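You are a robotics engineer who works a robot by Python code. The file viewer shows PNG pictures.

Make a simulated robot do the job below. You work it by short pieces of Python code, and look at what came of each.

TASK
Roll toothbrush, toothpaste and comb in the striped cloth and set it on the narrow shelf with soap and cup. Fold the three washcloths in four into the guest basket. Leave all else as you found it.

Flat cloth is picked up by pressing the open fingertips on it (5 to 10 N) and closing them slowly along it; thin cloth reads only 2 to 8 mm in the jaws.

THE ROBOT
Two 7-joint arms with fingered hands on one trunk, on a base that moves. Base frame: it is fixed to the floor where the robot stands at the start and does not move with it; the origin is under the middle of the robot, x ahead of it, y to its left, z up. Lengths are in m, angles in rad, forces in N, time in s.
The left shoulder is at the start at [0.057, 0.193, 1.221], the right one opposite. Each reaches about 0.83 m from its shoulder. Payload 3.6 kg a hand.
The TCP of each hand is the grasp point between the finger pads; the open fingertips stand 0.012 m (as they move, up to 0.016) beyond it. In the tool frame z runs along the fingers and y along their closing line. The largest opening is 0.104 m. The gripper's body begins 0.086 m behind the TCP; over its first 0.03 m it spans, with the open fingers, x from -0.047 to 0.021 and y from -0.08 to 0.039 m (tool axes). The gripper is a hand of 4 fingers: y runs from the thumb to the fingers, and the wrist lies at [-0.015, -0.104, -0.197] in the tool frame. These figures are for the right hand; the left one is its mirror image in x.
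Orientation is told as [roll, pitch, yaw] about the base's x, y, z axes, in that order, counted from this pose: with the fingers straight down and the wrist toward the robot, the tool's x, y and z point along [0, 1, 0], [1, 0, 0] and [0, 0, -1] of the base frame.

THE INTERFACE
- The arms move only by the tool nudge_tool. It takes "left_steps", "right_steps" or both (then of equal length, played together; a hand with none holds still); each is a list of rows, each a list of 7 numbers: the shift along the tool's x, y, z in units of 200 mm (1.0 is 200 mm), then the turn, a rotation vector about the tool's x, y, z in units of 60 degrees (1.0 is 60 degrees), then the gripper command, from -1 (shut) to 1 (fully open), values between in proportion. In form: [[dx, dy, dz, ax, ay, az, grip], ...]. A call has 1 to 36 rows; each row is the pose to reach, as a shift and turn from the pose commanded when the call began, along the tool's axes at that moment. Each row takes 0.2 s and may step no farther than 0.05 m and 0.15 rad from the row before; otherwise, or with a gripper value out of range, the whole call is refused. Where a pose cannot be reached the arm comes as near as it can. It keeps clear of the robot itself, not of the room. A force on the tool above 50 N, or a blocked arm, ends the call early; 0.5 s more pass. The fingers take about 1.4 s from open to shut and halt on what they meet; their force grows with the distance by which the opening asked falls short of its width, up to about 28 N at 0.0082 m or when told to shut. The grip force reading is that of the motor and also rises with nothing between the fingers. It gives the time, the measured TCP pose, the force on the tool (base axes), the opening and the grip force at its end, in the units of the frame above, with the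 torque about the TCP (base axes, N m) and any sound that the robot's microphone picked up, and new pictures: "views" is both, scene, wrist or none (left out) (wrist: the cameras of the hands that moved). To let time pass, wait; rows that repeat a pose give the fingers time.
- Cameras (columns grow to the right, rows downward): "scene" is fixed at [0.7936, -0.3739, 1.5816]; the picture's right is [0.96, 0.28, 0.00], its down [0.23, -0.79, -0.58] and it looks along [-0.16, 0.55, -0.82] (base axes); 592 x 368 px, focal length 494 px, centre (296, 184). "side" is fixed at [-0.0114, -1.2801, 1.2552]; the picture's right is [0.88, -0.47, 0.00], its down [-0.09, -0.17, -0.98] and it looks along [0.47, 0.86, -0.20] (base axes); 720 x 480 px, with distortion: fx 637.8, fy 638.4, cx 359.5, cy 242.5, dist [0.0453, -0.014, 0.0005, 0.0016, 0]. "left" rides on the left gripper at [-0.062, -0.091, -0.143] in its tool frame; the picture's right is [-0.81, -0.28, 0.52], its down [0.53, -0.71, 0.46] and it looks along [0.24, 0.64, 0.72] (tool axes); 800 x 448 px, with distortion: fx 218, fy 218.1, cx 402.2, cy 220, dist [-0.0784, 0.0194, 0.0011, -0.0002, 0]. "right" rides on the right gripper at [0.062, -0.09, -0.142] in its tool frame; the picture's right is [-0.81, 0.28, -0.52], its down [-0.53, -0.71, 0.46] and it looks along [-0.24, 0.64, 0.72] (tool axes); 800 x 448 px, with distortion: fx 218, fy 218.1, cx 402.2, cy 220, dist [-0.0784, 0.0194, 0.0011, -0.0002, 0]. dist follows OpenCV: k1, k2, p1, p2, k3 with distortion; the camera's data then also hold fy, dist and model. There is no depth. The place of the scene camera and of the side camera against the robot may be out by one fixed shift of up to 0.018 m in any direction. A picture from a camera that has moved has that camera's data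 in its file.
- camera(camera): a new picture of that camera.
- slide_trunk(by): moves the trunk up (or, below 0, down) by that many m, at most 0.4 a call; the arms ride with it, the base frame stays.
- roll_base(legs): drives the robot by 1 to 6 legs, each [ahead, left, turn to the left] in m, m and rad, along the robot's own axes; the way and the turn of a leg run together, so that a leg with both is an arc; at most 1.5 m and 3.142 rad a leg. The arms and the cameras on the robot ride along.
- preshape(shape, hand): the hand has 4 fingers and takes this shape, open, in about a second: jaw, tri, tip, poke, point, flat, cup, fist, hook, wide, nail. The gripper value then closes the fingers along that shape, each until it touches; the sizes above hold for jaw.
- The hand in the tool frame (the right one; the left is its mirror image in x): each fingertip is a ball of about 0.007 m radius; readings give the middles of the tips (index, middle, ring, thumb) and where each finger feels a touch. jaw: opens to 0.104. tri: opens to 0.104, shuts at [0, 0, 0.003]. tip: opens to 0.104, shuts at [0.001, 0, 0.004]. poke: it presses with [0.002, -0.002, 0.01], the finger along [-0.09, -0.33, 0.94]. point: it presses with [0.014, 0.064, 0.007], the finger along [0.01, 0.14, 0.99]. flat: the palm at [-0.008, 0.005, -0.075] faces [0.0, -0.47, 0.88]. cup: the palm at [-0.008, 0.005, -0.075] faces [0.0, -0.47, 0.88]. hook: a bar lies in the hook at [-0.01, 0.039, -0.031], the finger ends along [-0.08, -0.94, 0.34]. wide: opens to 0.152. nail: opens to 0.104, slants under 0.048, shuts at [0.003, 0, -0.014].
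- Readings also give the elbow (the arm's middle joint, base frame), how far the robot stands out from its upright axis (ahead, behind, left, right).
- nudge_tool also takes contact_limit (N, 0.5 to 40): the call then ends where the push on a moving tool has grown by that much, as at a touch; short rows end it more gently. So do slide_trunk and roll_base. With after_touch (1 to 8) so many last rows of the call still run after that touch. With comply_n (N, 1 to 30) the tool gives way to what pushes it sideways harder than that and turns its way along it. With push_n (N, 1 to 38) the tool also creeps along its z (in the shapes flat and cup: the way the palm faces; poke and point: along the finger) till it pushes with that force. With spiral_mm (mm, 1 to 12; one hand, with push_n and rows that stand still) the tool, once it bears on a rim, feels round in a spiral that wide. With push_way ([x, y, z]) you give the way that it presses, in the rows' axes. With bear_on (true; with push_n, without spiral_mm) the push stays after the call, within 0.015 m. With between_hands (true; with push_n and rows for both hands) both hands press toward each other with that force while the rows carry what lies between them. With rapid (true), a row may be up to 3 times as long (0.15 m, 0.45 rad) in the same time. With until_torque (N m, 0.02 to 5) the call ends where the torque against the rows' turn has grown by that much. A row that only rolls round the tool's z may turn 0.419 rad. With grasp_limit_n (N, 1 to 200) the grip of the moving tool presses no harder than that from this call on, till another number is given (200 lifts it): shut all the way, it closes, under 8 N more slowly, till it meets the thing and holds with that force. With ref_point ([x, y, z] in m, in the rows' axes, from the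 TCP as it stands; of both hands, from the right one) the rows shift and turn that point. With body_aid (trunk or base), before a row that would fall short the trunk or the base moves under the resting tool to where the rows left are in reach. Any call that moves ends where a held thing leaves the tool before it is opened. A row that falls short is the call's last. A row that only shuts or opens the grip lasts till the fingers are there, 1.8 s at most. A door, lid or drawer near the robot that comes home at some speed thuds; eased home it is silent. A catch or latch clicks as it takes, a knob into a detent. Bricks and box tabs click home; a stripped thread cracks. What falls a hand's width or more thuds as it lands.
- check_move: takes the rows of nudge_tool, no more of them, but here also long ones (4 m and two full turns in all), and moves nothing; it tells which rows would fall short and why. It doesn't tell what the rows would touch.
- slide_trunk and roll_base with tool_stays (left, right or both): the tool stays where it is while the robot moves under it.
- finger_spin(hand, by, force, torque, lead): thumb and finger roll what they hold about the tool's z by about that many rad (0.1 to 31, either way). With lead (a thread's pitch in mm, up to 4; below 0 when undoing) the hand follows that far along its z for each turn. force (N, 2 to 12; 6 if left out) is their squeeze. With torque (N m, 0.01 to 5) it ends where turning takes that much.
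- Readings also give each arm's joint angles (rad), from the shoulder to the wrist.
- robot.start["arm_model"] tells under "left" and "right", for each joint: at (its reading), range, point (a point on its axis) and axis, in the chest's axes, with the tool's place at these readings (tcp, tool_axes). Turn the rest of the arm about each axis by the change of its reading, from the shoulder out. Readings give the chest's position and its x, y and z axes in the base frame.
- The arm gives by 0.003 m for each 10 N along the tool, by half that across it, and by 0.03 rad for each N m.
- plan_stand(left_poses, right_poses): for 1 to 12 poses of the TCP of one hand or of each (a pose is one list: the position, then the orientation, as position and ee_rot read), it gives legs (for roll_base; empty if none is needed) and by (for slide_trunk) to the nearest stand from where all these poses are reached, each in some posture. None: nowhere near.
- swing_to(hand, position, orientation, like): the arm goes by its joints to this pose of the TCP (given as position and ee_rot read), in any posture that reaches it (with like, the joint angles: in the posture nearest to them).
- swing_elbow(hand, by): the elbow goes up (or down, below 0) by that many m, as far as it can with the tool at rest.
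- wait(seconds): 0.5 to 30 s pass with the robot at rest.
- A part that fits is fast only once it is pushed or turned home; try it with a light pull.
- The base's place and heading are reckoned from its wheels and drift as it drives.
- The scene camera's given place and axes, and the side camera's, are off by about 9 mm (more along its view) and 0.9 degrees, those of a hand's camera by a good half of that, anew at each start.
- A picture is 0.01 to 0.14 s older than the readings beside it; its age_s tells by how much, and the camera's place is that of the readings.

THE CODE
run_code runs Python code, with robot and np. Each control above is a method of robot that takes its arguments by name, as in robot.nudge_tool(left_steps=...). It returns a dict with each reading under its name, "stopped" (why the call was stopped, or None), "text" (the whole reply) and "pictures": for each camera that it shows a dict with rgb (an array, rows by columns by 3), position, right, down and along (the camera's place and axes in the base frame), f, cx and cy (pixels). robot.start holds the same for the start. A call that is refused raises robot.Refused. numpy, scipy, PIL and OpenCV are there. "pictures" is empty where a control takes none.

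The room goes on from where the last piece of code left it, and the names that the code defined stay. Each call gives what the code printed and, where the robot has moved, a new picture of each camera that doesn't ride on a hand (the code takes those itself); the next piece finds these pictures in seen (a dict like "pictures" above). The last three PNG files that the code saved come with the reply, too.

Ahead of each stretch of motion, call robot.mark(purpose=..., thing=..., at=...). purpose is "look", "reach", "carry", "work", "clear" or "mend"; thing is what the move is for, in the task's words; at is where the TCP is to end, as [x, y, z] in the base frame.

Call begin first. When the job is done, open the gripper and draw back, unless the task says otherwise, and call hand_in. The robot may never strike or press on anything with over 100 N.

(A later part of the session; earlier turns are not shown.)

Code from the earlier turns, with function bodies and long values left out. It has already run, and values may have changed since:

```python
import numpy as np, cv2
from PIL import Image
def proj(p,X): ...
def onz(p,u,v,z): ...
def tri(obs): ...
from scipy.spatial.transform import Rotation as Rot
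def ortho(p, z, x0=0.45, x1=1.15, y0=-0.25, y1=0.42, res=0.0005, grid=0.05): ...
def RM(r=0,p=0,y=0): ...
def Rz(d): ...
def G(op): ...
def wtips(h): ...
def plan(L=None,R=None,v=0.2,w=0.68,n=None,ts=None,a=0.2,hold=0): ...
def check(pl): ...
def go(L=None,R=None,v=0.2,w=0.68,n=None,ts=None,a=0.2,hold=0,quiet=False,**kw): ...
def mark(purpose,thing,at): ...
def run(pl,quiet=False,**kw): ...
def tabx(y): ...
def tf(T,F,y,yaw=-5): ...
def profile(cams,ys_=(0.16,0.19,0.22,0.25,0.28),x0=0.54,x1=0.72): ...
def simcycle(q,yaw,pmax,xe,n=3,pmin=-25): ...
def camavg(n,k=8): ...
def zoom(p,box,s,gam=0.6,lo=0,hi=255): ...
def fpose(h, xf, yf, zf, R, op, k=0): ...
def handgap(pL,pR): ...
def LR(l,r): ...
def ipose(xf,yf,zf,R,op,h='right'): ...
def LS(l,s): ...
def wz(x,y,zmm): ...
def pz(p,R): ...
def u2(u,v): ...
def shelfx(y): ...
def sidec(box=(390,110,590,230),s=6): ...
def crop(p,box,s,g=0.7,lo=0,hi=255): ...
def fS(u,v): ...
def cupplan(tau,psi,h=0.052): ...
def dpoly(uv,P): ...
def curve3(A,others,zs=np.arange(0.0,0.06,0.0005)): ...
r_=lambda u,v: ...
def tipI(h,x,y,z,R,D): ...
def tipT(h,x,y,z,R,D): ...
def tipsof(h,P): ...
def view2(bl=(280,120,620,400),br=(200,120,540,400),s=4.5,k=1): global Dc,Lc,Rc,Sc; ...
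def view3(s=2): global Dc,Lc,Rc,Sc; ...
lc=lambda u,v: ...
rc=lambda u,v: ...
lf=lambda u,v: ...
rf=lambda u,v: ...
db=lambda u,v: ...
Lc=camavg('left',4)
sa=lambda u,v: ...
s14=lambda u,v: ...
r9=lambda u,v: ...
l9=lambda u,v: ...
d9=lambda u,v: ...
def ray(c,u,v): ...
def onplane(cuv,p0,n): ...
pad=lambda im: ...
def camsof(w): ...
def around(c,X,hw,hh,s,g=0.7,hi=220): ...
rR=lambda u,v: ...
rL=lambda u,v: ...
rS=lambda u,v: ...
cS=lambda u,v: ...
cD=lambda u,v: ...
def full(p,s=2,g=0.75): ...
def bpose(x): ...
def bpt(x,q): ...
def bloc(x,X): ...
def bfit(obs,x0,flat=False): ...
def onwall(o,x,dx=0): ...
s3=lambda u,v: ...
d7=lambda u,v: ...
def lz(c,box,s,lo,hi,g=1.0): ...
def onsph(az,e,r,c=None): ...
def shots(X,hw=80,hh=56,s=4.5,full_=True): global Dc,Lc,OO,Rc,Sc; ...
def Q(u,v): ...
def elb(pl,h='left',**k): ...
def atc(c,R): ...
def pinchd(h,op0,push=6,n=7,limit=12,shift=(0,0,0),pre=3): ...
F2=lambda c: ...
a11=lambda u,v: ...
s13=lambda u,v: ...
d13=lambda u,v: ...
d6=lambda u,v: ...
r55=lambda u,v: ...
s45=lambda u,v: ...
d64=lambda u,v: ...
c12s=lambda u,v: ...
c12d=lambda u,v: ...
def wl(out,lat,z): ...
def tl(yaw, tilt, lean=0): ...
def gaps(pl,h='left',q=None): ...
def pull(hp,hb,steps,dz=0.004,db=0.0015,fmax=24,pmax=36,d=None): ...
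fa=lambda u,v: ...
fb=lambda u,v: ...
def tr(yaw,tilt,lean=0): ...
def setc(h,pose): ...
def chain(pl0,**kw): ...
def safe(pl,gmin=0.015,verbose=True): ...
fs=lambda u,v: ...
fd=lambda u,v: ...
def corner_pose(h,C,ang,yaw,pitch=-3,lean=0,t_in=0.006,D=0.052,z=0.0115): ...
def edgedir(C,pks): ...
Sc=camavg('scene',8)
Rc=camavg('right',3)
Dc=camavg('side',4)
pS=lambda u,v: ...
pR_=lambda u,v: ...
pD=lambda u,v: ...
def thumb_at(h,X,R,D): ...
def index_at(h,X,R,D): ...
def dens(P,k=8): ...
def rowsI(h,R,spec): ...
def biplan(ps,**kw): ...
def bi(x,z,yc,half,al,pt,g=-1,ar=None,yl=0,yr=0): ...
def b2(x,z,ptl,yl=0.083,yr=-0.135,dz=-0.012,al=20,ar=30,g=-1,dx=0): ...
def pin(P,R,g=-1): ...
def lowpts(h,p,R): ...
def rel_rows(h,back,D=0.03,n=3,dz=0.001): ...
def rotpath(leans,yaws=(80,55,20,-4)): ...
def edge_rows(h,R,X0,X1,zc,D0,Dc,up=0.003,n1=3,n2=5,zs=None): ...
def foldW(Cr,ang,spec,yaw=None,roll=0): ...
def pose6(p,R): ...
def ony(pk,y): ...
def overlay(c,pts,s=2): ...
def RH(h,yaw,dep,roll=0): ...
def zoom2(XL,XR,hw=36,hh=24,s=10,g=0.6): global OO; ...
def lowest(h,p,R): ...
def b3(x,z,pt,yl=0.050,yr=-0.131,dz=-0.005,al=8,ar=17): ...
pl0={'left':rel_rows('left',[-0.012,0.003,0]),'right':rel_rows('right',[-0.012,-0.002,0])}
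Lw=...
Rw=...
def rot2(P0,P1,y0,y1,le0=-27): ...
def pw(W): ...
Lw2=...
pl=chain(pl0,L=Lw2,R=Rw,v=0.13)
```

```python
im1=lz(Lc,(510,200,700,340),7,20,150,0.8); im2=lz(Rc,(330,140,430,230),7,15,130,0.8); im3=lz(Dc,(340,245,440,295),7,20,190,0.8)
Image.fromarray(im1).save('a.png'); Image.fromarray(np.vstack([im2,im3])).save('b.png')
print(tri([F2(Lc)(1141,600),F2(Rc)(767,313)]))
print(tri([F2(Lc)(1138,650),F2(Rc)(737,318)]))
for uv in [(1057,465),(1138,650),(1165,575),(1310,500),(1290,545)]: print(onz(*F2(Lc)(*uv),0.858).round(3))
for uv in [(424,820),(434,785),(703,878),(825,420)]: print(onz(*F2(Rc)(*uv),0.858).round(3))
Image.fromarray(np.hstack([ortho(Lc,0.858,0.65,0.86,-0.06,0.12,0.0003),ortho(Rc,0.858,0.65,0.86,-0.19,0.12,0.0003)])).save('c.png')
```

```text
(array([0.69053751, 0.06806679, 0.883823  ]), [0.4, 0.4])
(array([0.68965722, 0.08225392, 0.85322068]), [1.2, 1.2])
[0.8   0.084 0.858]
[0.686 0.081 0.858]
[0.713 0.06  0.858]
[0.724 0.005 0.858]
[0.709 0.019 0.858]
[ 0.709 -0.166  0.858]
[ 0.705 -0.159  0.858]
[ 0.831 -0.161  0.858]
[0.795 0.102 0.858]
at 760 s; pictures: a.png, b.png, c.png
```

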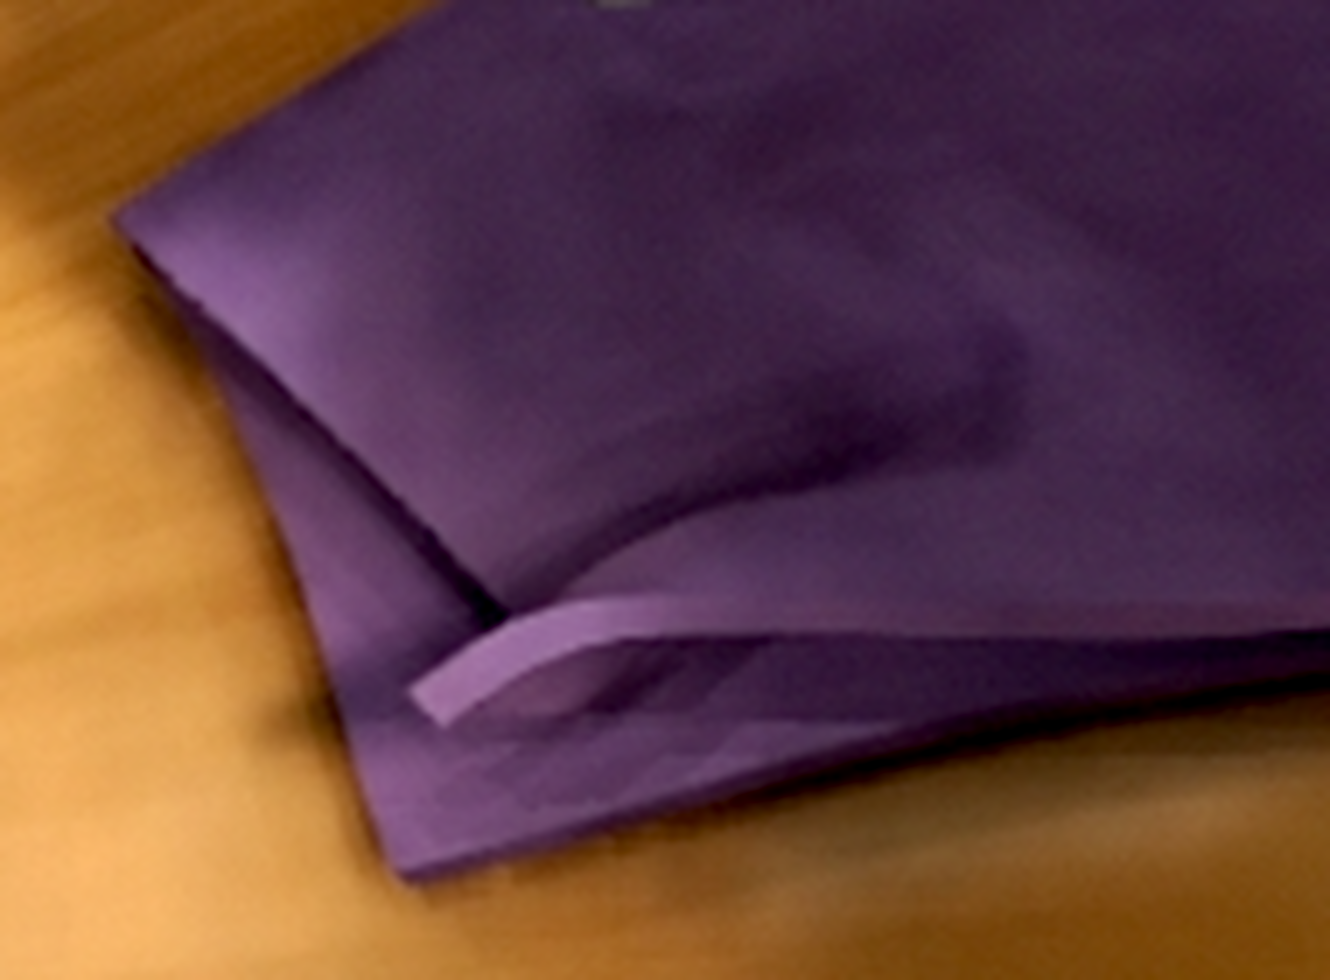

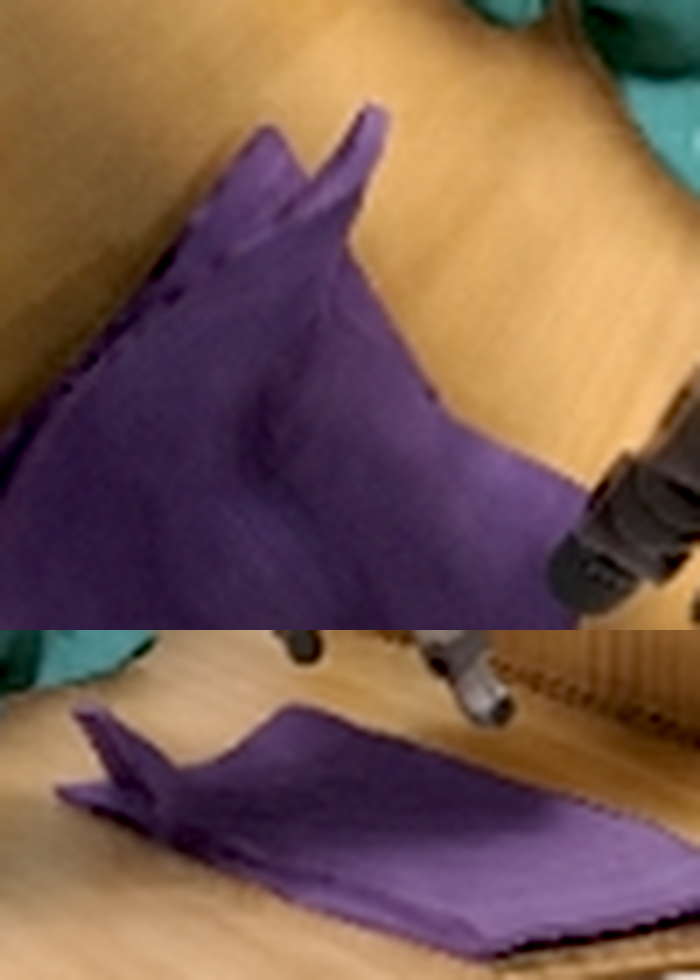

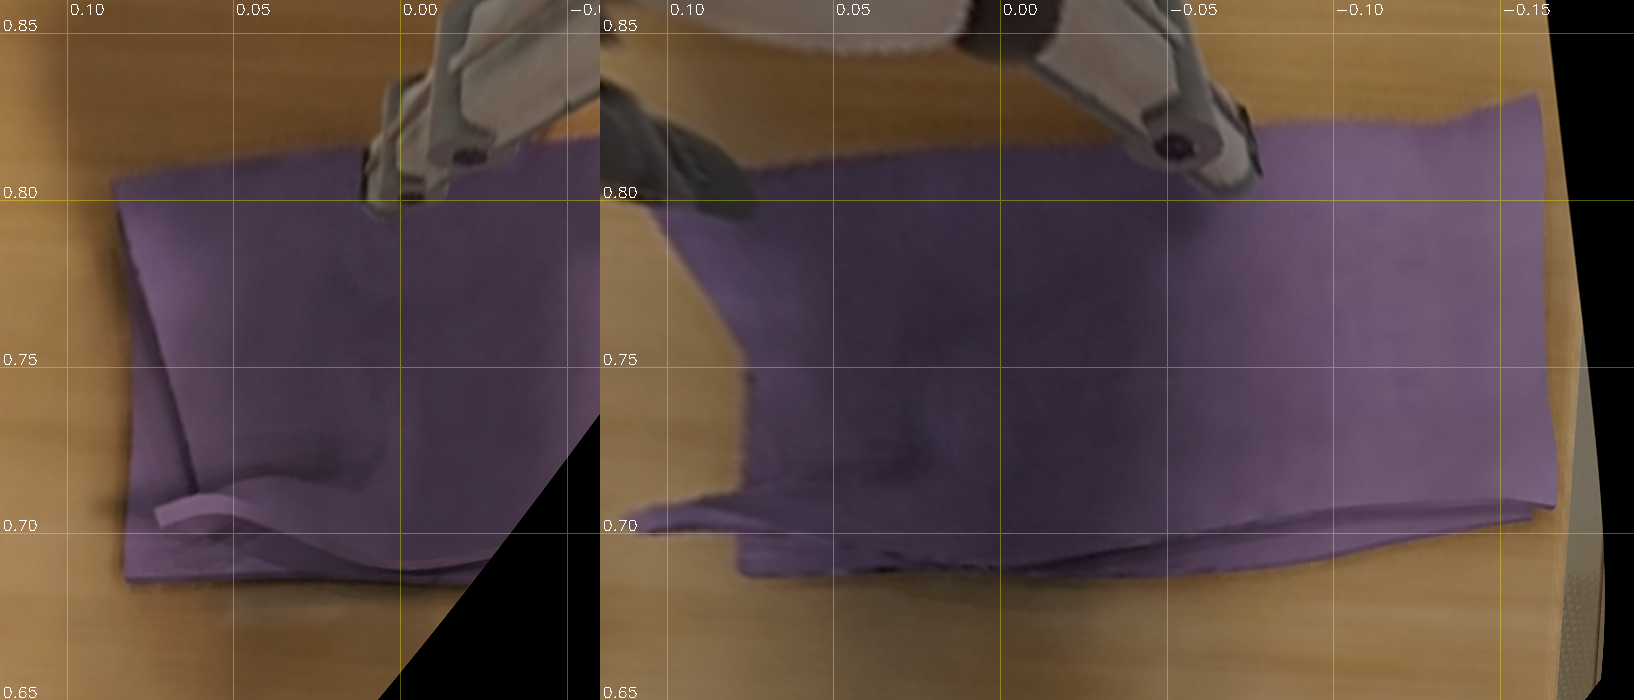

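```python
RV=Rz(93)@RM(-27,-1.0,0)
PR=np.array([0.753,-0.042,0.867])
for roll,pt,yaw in [(-12,-25,5),(-20,-20,10),(-5,-25,10),(-12,-15,15)]:
    RL=RM(roll,pt,yaw)
    W=[pin((0.712,0.085,0.93),RL,G(0.012)),pin((0.728,0.05,0.885),RL,-1),pin((0.722,0.052,0.868),RL,-1),pin((0.70,0.066,0.8665),RL,-1),pin((0.684,0.078,0.868),RL,-1),pin((0.675,0.095,0.90),RL,-1),(np.array([0.70,0.15,0.985]),RM(12,-25,12),G(0.03))]
    pl=plan(L=W,v=0.12); n=len(pl['left']); pl['right']=[(PR,RV,G(0.09))]*n
    print(roll,pt,yaw); safe(pl)
print(wtips('right'))
```

```text
-12 -25 5
rows 1 handgap mm [121]
  left err 0.0000 q4 1.93..1.93 q6 -1.55..-1.55 elbow end [0.348 0.283 1.009] zmin 1.009 wall gap elbow 0.045 wrist 0.233
  right err 0.0001 q4 1.00..1.00 q6 0.38..0.38 elbow end [ 0.472 -0.278  1.202] zmin 1.202 
  safe: True
-20 -20 10
rows 1 handgap mm [121]
  left err 0.0000 q4 1.93..1.93 q6 -1.55..-1.55 elbow end [0.348 0.283 1.009] zmin 1.009 wall gap elbow 0.045 wrist 0.233
  right err 0.0001 q4 1.00..1.00 q6 0.38..0.38 elbow end [ 0.472 -0.278  1.202] zmin 1.202 
  safe: True
-5 -25 10
rows 1 handgap mm [121]
  left err 0.0000 q4 1.93..1.93 q6 -1.55..-1.55 elbow end [0.348 0.283 1.009] zmin 1.009 wall gap elbow 0.045 wrist 0.233
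  right err 0.0001 q4 1.00..1.00 q6 0.38..0.38 elbow end [ 0.472 -0.278  1.202] zmin 1.202 
  safe: True
-12 -15 15
rows 1 handgap mm [121]
  left err 0.0000 q4 1.93..1.93 q6 -1.55..-1.55 elbow end [0.348 0.283 1.009] zmin 1.009 wall gap elbow 0.045 wrist 0.233
  right err 0.0001 q4 1.00..1.00 q6 0.38..0.38 elbow end [ 0.472 -0.278  1.202] zmin 1.202 
  safe: True
[[ 0.74761692  0.01201974  0.91323007]
 [ 0.73520564 -0.04388456  0.96166889]
 [ 0.74666094 -0.04721301  0.97741556]
 [ 0.75297042 -0.09284599  0.91362723]]
at 760 s; pictures: none, as the robot has not moved
```

```python
for roll,pt,yaw in [(-12,-25,5),(-20,-20,10),(-5,-25,10),(-12,-15,15)]:
    RL=RM(roll,pt,yaw)
    W=[pin((0.716,0.085,0.935),RL,G(0.008)),pin((0.728,0.05,0.885),RL,-1),pin((0.722,0.052,0.868),RL,-1),pin((0.70,0.066,0.8665),RL,-1),pin((0.684,0.078,0.868),RL,-1),pin((0.675,0.095,0.90),RL,-1),(np.array([0.69,0.14,0.96]),RM(8,-25,12),-1)]
    pl=plan(L=W,n=24); n=len(pl['left']); pl['right']=[(PR,RV,G(0.09))]*n
    print(roll,pt,yaw); safe(pl)
```

```text
-12 -25 5
rows 24 handgap mm [123 127 130 120 106  92  78  63  47  34  30  31  35  44  53  61  71  83
  96 110 120 127 128 126]
  left err 0.0001 q4 1.68..2.01 q6 -1.54..-0.87 elbow end [0.327 0.282 0.992] zmin 0.963 wall gap elbow 0.018 wrist 0.183
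  right err 0.0001 q4 1.00..1.00 q6 0.38..0.38 elbow end [ 0.472 -0.278  1.202] zmin 1.202 
  safe: True
-20 -20 10
rows 24 handgap mm [123 127 132 122 109  95  81  67  49  38  34  35  40  49  59  67  78  89
 102 114 123 127 128 126]
  left err 0.0001 q4 1.67..2.01 q6 -1.54..-0.87 elbow end [0.327 0.281 0.991] zmin 0.961 wall gap elbow 0.021 wrist 0.171
  right err 0.0001 q4 1.00..1.00 q6 0.38..0.38 elbow end [ 0.472 -0.278  1.202] zmin 1.202 
  safe: True
-5 -25 10
rows 24 handgap mm [122 122 121 111  95  79  64  50  39  33  33  32  37  46  54  61  69  79
  92 106 118 125 127 126]
  left err 0.0002 q4 1.66..1.99 q6 -1.54..-1.08 elbow end [0.329 0.286 0.996] zmin 0.963 wall gap elbow 0.037 wrist 0.221
  right err 0.0001 q4 1.00..1.00 q6 0.38..0.38 elbow end [ 0.472 -0.278  1.202] zmin 1.202 
  safe: True
-12 -15 15
rows 24 handgap mm [122 122 122 117 102  87  72  57  42  34  37  39  43  51  60  67  75  85
  98 110 121 126 126 126]
  left err 0.0002 q4 1.64..1.98 q6 -1.55..-1.15 elbow end [0.328 0.285 0.994] zmin 0.964 wall gap elbow 0.043 wrist 0.207
  right err 0.0001 q4 1.00..1.00 q6 0.38..0.38 elbow end [ 0.472 -0.278  1.202] zmin 1.202 
  safe: True
at 760 s; pictures: none, as the robot has not moved
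```

```python
mark('reach','purple washcloth',PR)
plr=plan(R=[(PR+[0,0,0.012],RV,G(0.09))],v=0.12)
r=run(plr,quiet=True)
r=go(R=[(PR+[0,0,-0.0015],RV,G(0.09))],n=4,a=0,contact_limit=3.5)
print(wtips('right').round(4))
RL=RM(-10,-18,15)
W=[pin((0.716,0.085,0.935),RL,G(0.008)),pin((0.730,0.048,0.887),RL,-1),pin((0.724,0.051,0.8695),RL,-1),pin((0.702,0.064,0.868),RL,-1),pin((0.686,0.076,0.869),RL,-1),pin((0.676,0.095,0.90),RL,-1),(np.array([0.69,0.14,0.96]),RM(6,-25,14),-1)]
pl=plan(L=W,n=24)
if safe(pl):
    mark('work','purple washcloth',(0.69,0.14,0.96))
    r=run(pl)
    shots((0.72,0.05,0.86),hw=80,hh=56,s=4.5)
```

```text
t 762.4 stopped: None
  r [ 0.7534 -0.0413  0.8661] rpy [-26.9  -1.   93.1] F [-0.8, -0.5, 2.4] op 0.0885 gf 0.0 elb [ 0.472 -0.28   1.199] q [ 1.96  0.22 -2.28  0.99 -0.21  0.39  1.23]
  | right joints allow a turn about the tool's z of: [2.618, -0.524]
[[ 0.7524  0.0109  0.8636]
 [ 0.7402 -0.0457  0.9113]
 [ 0.7518 -0.0492  0.9269]
 [ 0.7589 -0.0941  0.8631]]
rows 24 handgap mm [122 121 121 115 100  84  69  54  39  31  35  37  39  45  54  62  69  80
  93 107 119 124 126 125]
  left err 0.0002 q4 1.64..1.98 q6 -1.55..-1.15 elbow end [0.328 0.284 0.994] zmin 0.964 wall gap elbow 0.044 wrist 0.215
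  safe: True
t 767.7 stopped: None
  l [0.6884 0.1389 0.9597] rpy [  5.7 -25.   14.1] F [0.1, -0.3, 0.1] op 0.0002 gf 11.7 elb [0.33  0.283 0.991] q [ 0.95  0.5  -0.68  1.96 -0.19 -1.48  0.92]
  | left joints allow a turn about the tool's z of: [4.189, -2.094]
at 768 s; pictures: scene, side, c.png, a.png, b.png
```

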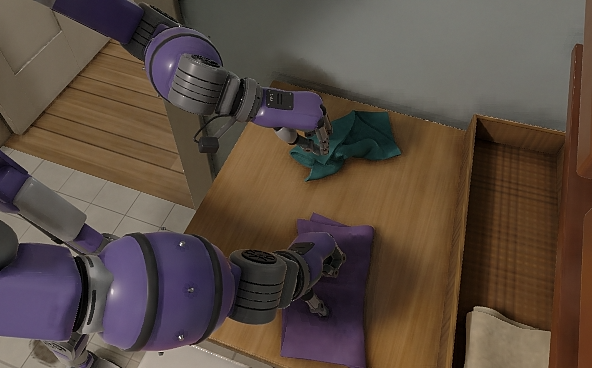

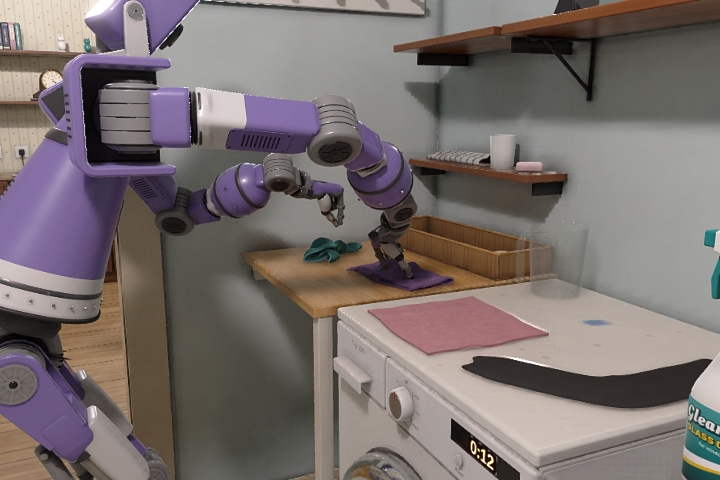

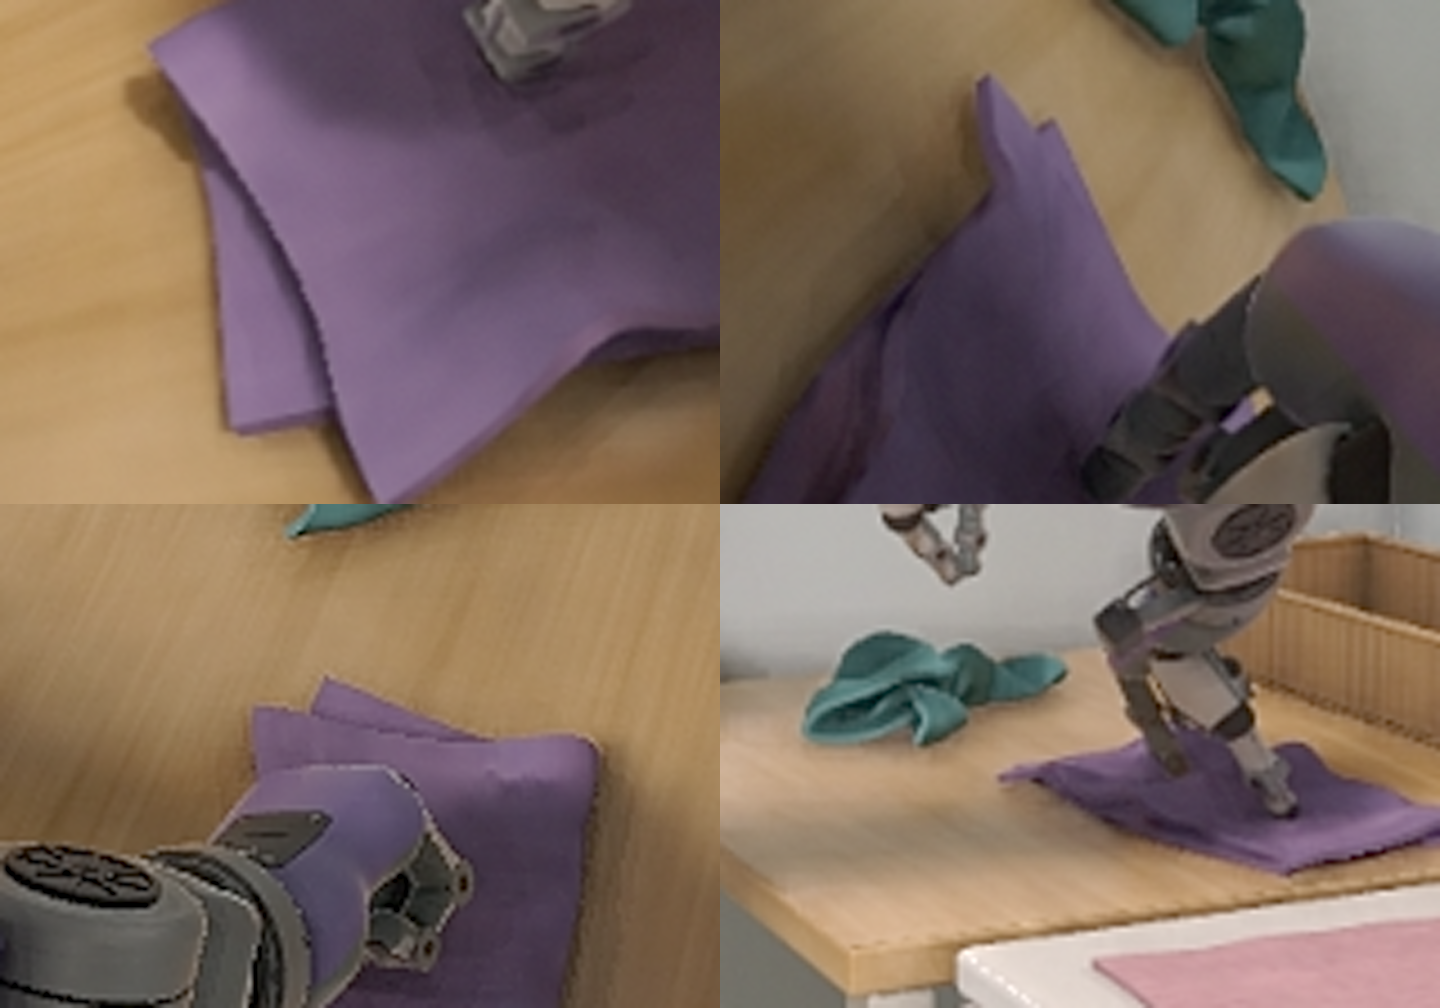

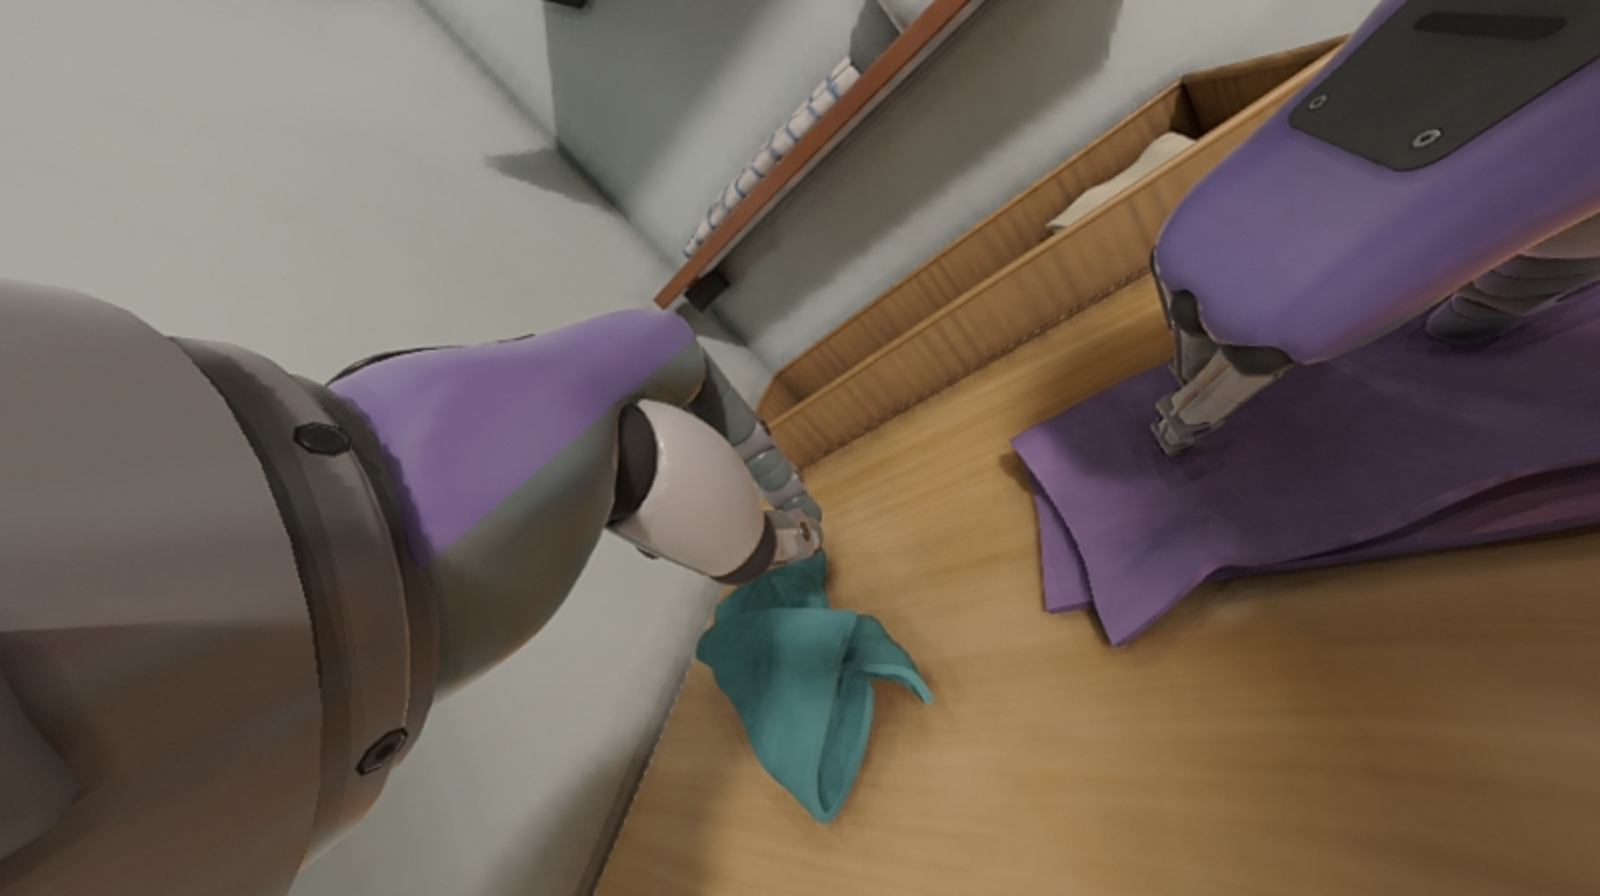

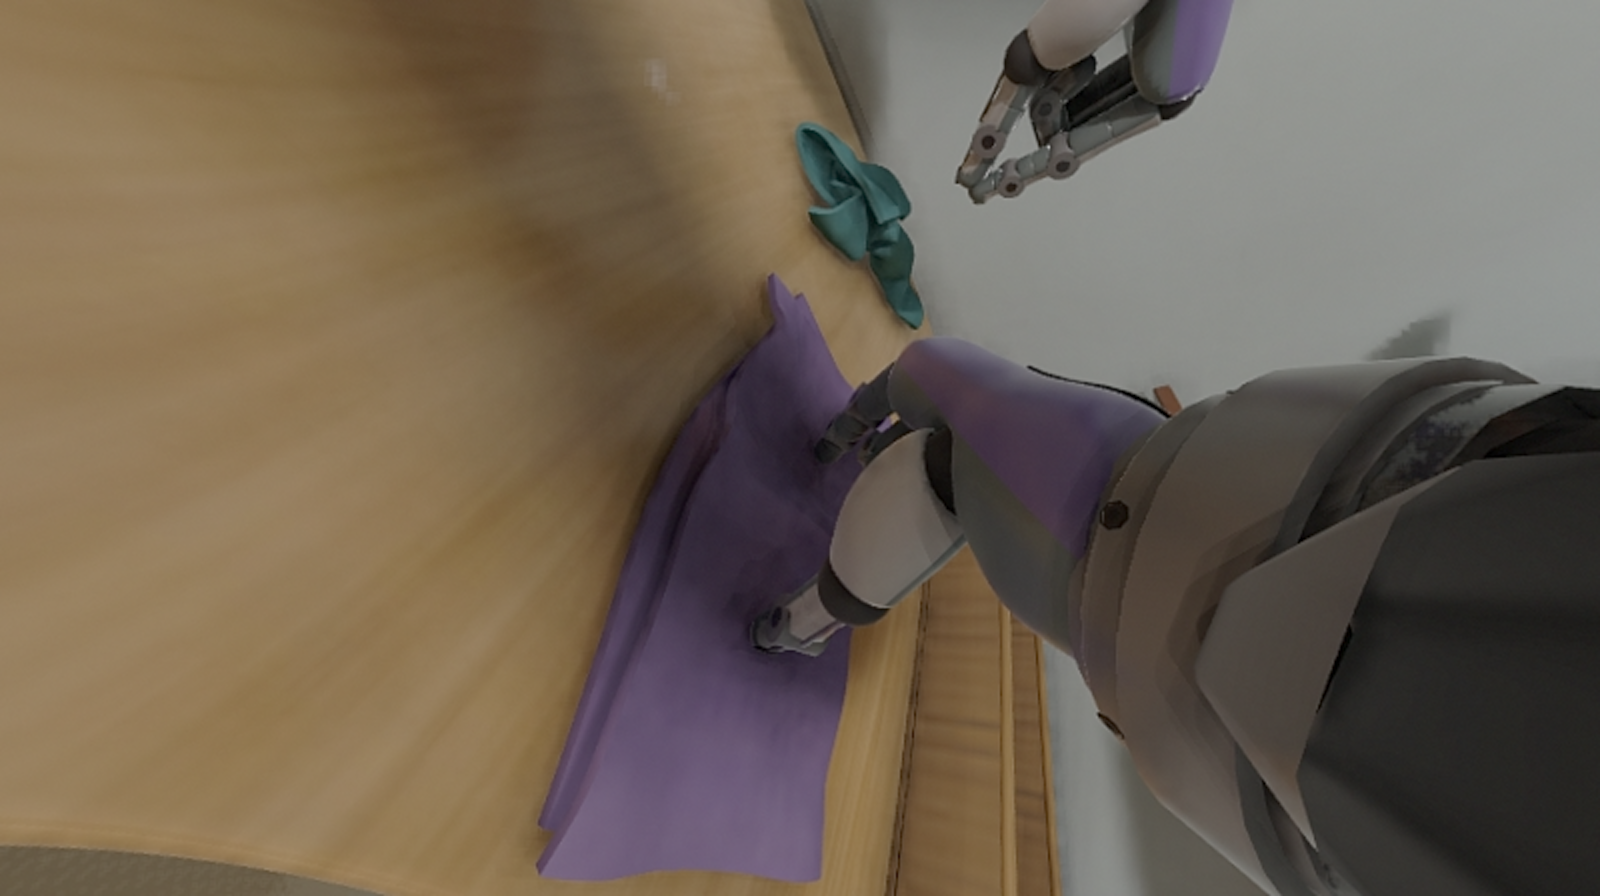

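```python
z=0.8648
W=rot2((0.7534,-0.0415),(0.603,-0.04),93,3)
W=[(np.r_[p[:2],z],R@RM(0,0,0).T@RM(0,0,0),G(0.09)) for p,R,g in W]
# keep the small pitch that loads the thumb
W=[(p,R@Rot.from_euler('x',0,degrees=True).as_matrix(),g) for p,R,g in W]
def rot3(P0,P1,y0,y1,z,le0=-27,pt=-1.0,g=G(0.09)):
    P0=np.array(P0); P1=np.array(P1)
    return [(np.r_[P0+(P1-P0)*s+[0,dy],z],Rz(y0+(y1-y0)*t)@Rot.from_euler('y',pt,degrees=True).as_matrix()@RM(le0*l_,0,0),g) for s,dy,t,l_ in [(0.22,0.012,0.1,1.0),(0.5,0.016,0.42,0.92),(0.8,0.008,0.78,0.5),(1,0,1,0.15)]]
W=rot3((0.7534,-0.0415),(0.603,-0.04),93,3,z)
pl=plan(R=W,v=0.07,w=0.36)
pl['right']=[(np.r_[p[:2],min(p[2],z+0.0002)],R,g) for p,R,g in pl['right']]
if safe(pl) and check(pl):
    mark('work','purple washcloth',(0.603,-0.04,z))
    r=run(pl)
    print(wtips('right').round(4))
    shots((0.60,-0.04,0.86),hw=130,hh=90,s=2.8)
```

```text
rows 32 handgap mm [124 120 114 106  96  85  75  65  55  46  37  29  22  15  10   6   3   1
   0   0   0   1   2   4   6   9  12  14  17  18  18  18]
  right err 0.0002 q4 1.00..1.82 q6 -0.99..0.38 elbow end [ 0.472 -0.245  1.27 ] zmin 1.198 
  safe: False
at 768 s; pictures: none, as the robot has not moved
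```

```python
n=len(pl['right'])
for park,Rp in [((0.72,0.19,0.98),RM(10,-25,20)),((0.70,0.19,0.975),RM(8,-25,24)),((0.74,0.20,0.98),RM(6,-28,20))]:
    pll=plan(L=[(np.array(park),Rp,G(0.04))],n=12)
    pl2={'right':pl['right'],'left':pll['left']+[pll['left'][-1]]*(n-12)}
    safe(pl2)
```

```text
rows 32 handgap mm [124 120 115 108  99  92  85  80  77  74  71  67  63  59  56  54  53  52
  52  53  52  51  50  50  51  52  54  55  57  58  58  59]
  right err 0.0002 q4 1.00..1.82 q6 -0.99..0.38 elbow end [ 0.472 -0.245  1.27 ] zmin 1.198 
  left err 0.0001 q4 1.82..1.96 q6 -1.53..-1.48 elbow end [0.351 0.283 1.012] zmin 0.993 wall gap elbow 0.045 wrist 0.208
  safe: True
rows 32 handgap mm [124 120 115 108 100  92  85  79  74  70  66  61  55  51  47  45  43  42
  42  42  43  42  41  40  41  42  43  44  46  47  47  47]
  right err 0.0002 q4 1.00..1.82 q6 -0.99..0.38 elbow end [ 0.472 -0.245  1.27 ] zmin 1.198 
  left err 0.0001 q4 1.88..1.96 q6 -1.59..-1.48 elbow end [0.34  0.284 1.003] zmin 0.993 wall gap elbow 0.045 wrist 0.214
  safe: True
rows 32 handgap mm [124 121 116 109 101  94  89  85  82  81  80  79  77  74  72  70  69  69
  69  70  70  69  68  69  69  71  73  72  71  71  70  70]
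  right err 0.0002 q4 1.00..1.82 q6 -0.99..0.38 elbow end [ 0.472 -0.245  1.27 ] zmin 1.198 
  left err 0.0001 q4 1.78..1.96 q6 -1.48..-1.38 elbow end [0.346 0.291 1.012] zmin 0.993 wall gap elbow 0.037 wrist 0.187
  safe: True
at 768 s; pictures: none, as the robot has not moved
```

```python
pll=plan(L=[(np.array((0.72,0.19,0.98)),RM(10,-25,20),G(0.04))],n=12)
pl2={'right':pl['right'],'left':pll['left']+[pll['left'][-1]]*(n-12)}
if safe(pl2,verbose=False) and check(pl2):
    mark('work','purple washcloth',(0.603,-0.04,z))
    r=run(pl2)
    print(wtips('right').round(4))
    shots((0.60,-0.04,0.86),hw=130,hh=90,s=2.8)
```

```text
check 32 rows: every row is in reach
t 774.3 stopped: None
  r [ 0.6035 -0.0395  0.8658] rpy [-4.  -0.6  3.3] F [2.2, -0.7, 7.4] op 0.0823 gf 0.6 elb [ 0.468 -0.301  1.197] q [ 1.94  0.3  -2.06  1.82  0.69 -1.22  1.79]
  l [0.7209 0.1903 0.9791] rpy [  9.8 -24.9  19.8] F [-0.6, -0.4, 0.4] op 0.0401 gf 0.1 elb [0.35  0.285 1.015] q [ 1.06  0.5  -0.65  1.82 -0.18 -1.52  0.88]
  | left joints allow a turn about the tool's z of: [3.84, -2.618]
  | right joints allow a turn about the tool's z of: [1.222, -1.047]
[[ 0.6517 -0.037   0.8625]
 [ 0.5988 -0.0452  0.9157]
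 [ 0.5974 -0.0613  0.9241]
 [ 0.5574 -0.0445  0.862 ]]
at 774 s; pictures: scene, side, c.png, a.png, b.png
```

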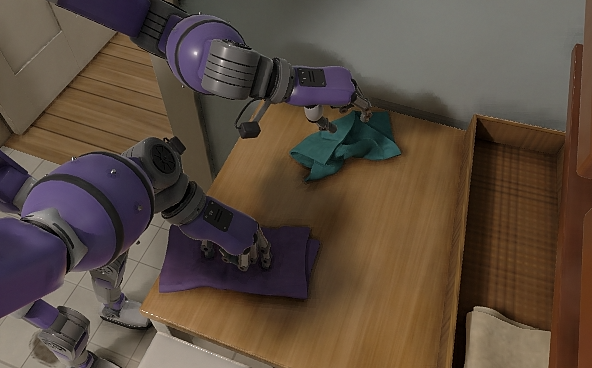

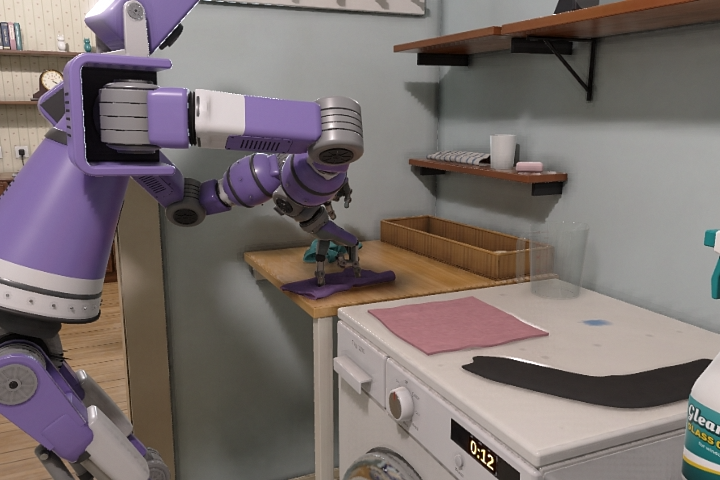

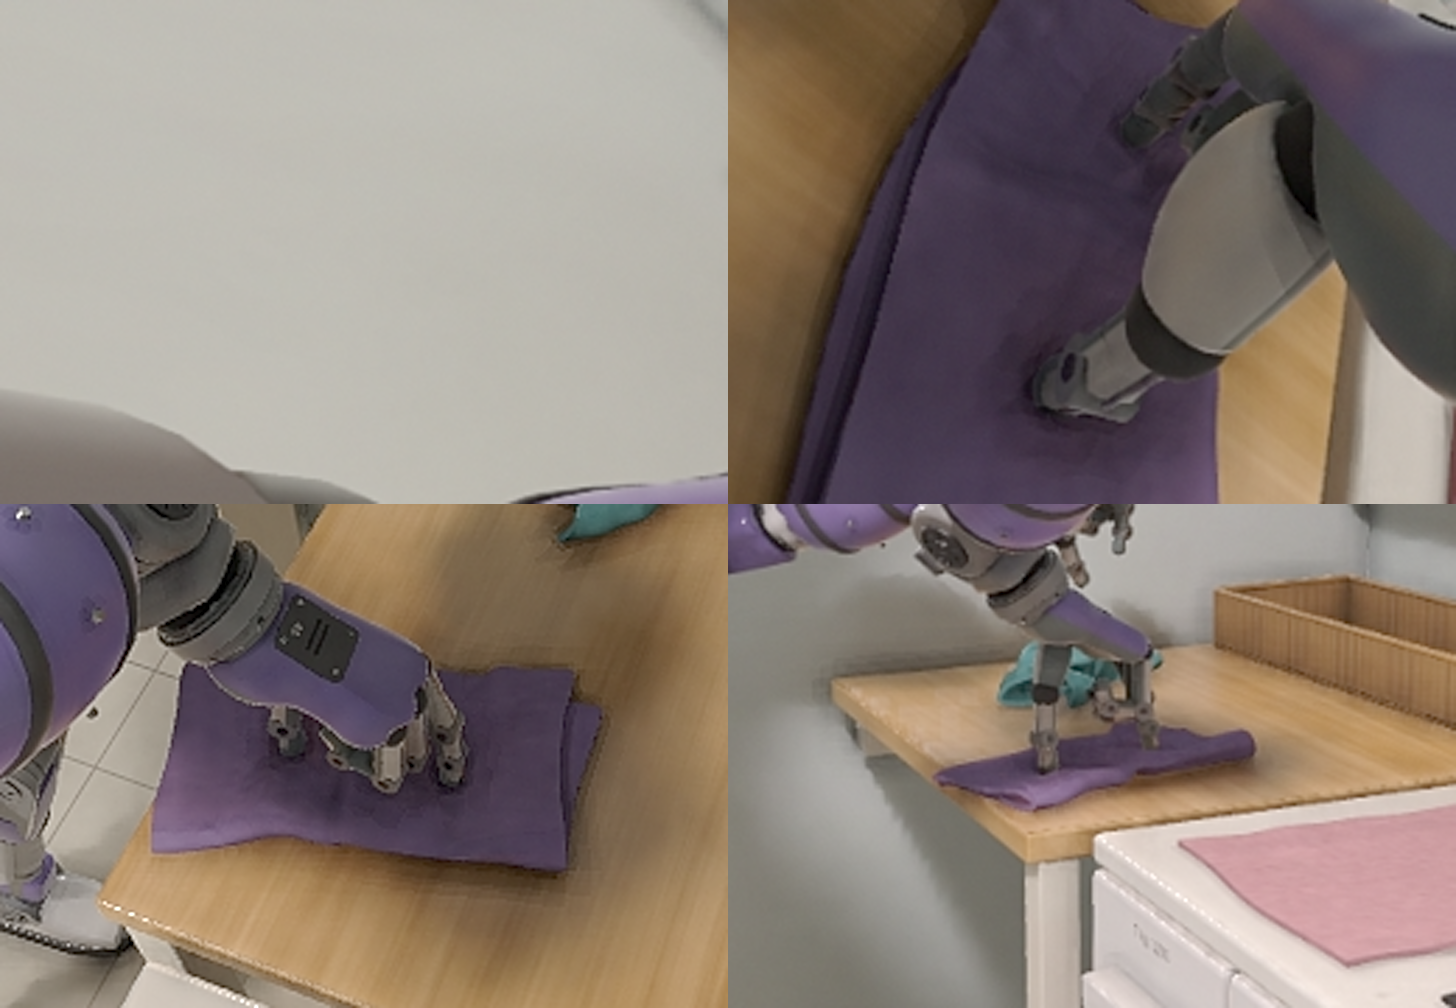

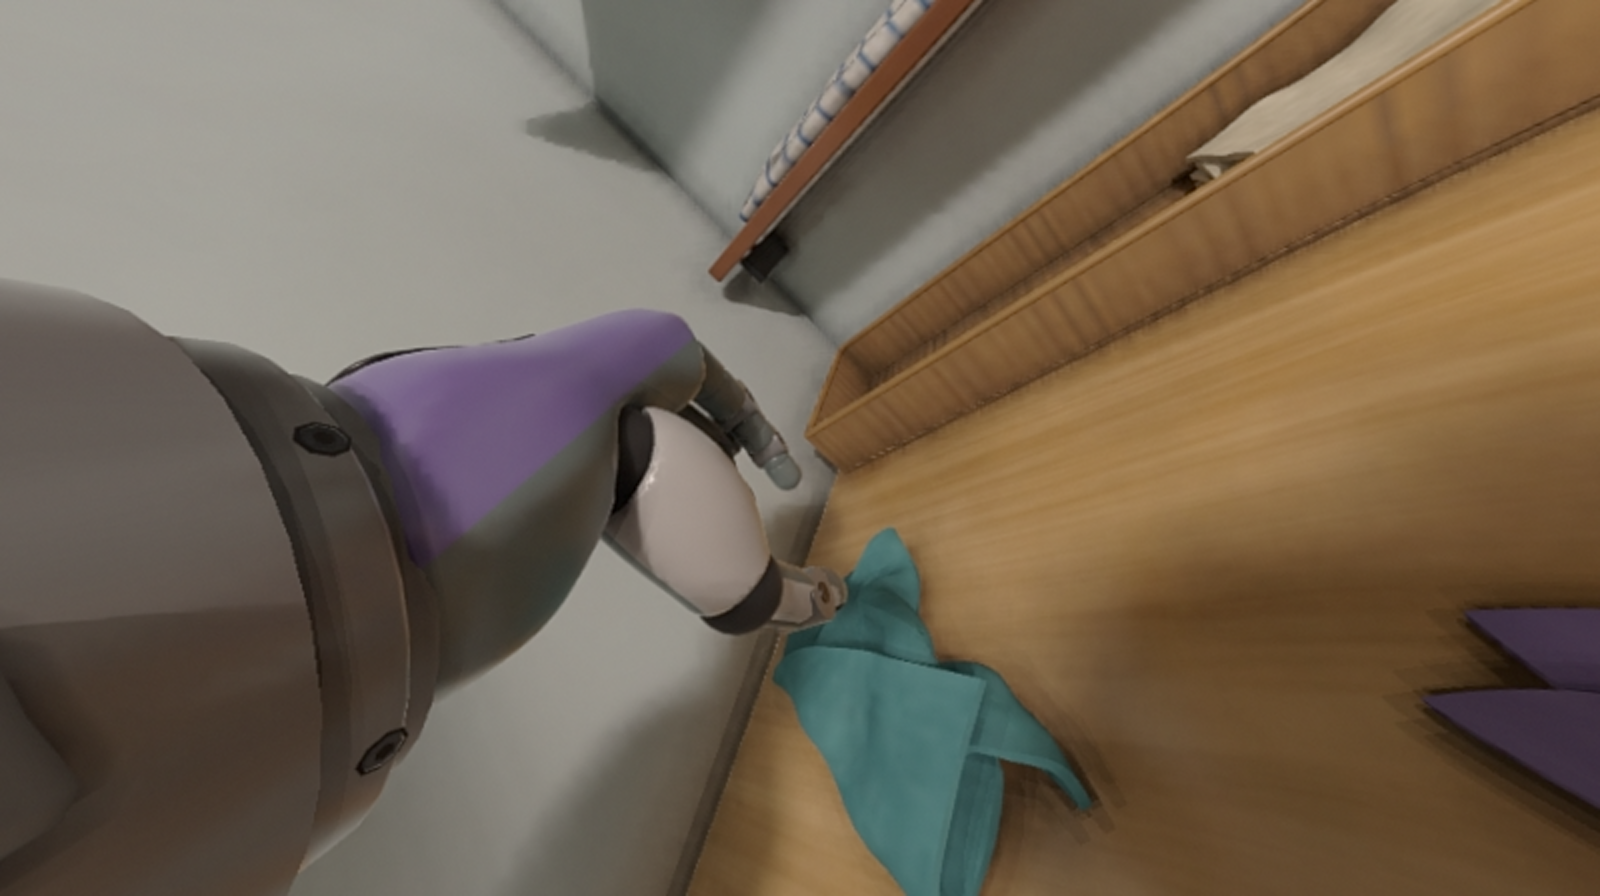

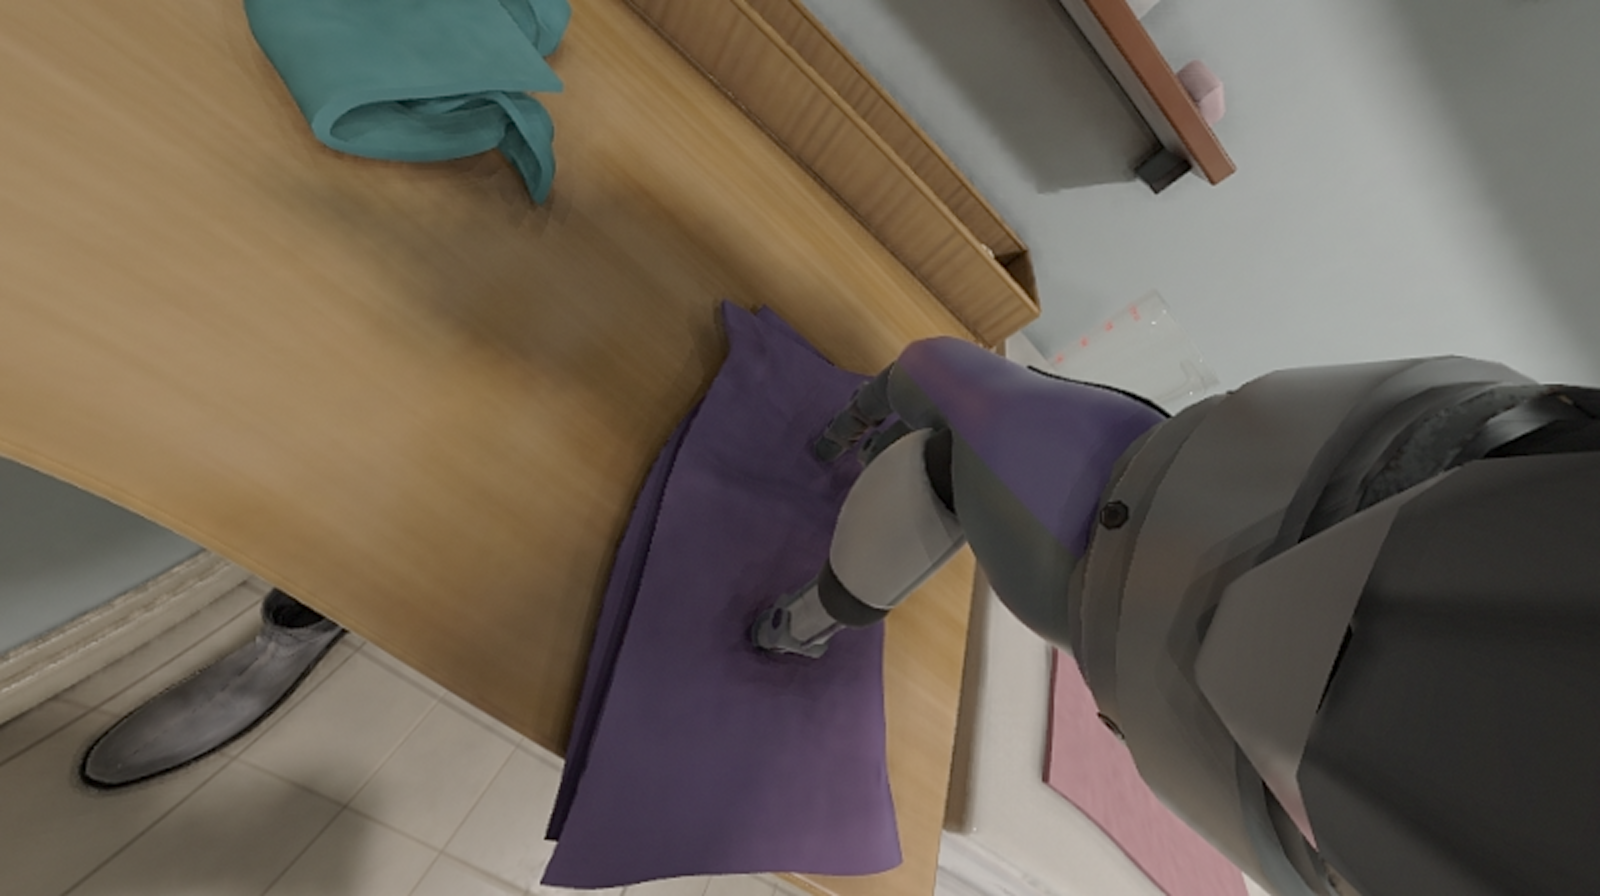

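```python
Image.fromarray(np.hstack([ortho(Rc,0.858,0.45,0.77,-0.14,0.07,0.0003),ortho(Sc,0.858,0.45,0.77,-0.14,0.07,0.0003)])).save('c.png')
for uv in [(541,882),(546,838),(900,862),(724,301),(764,307)]: print(onz(*F2(Rc)(*uv),0.857).round(3))
print([tabx(y) for y in (-0.1,-0.04,0.02)])
```

```text
[ 0.477 -0.011  0.857]
[ 0.484 -0.007  0.857]
[ 0.511 -0.13   0.857]
[0.697 0.05  0.857]
[0.717 0.031 0.857]
[0.49168313609467457, 0.495821449704142, 0.4999597633136095]
at 774 s; pictures: c.png
```

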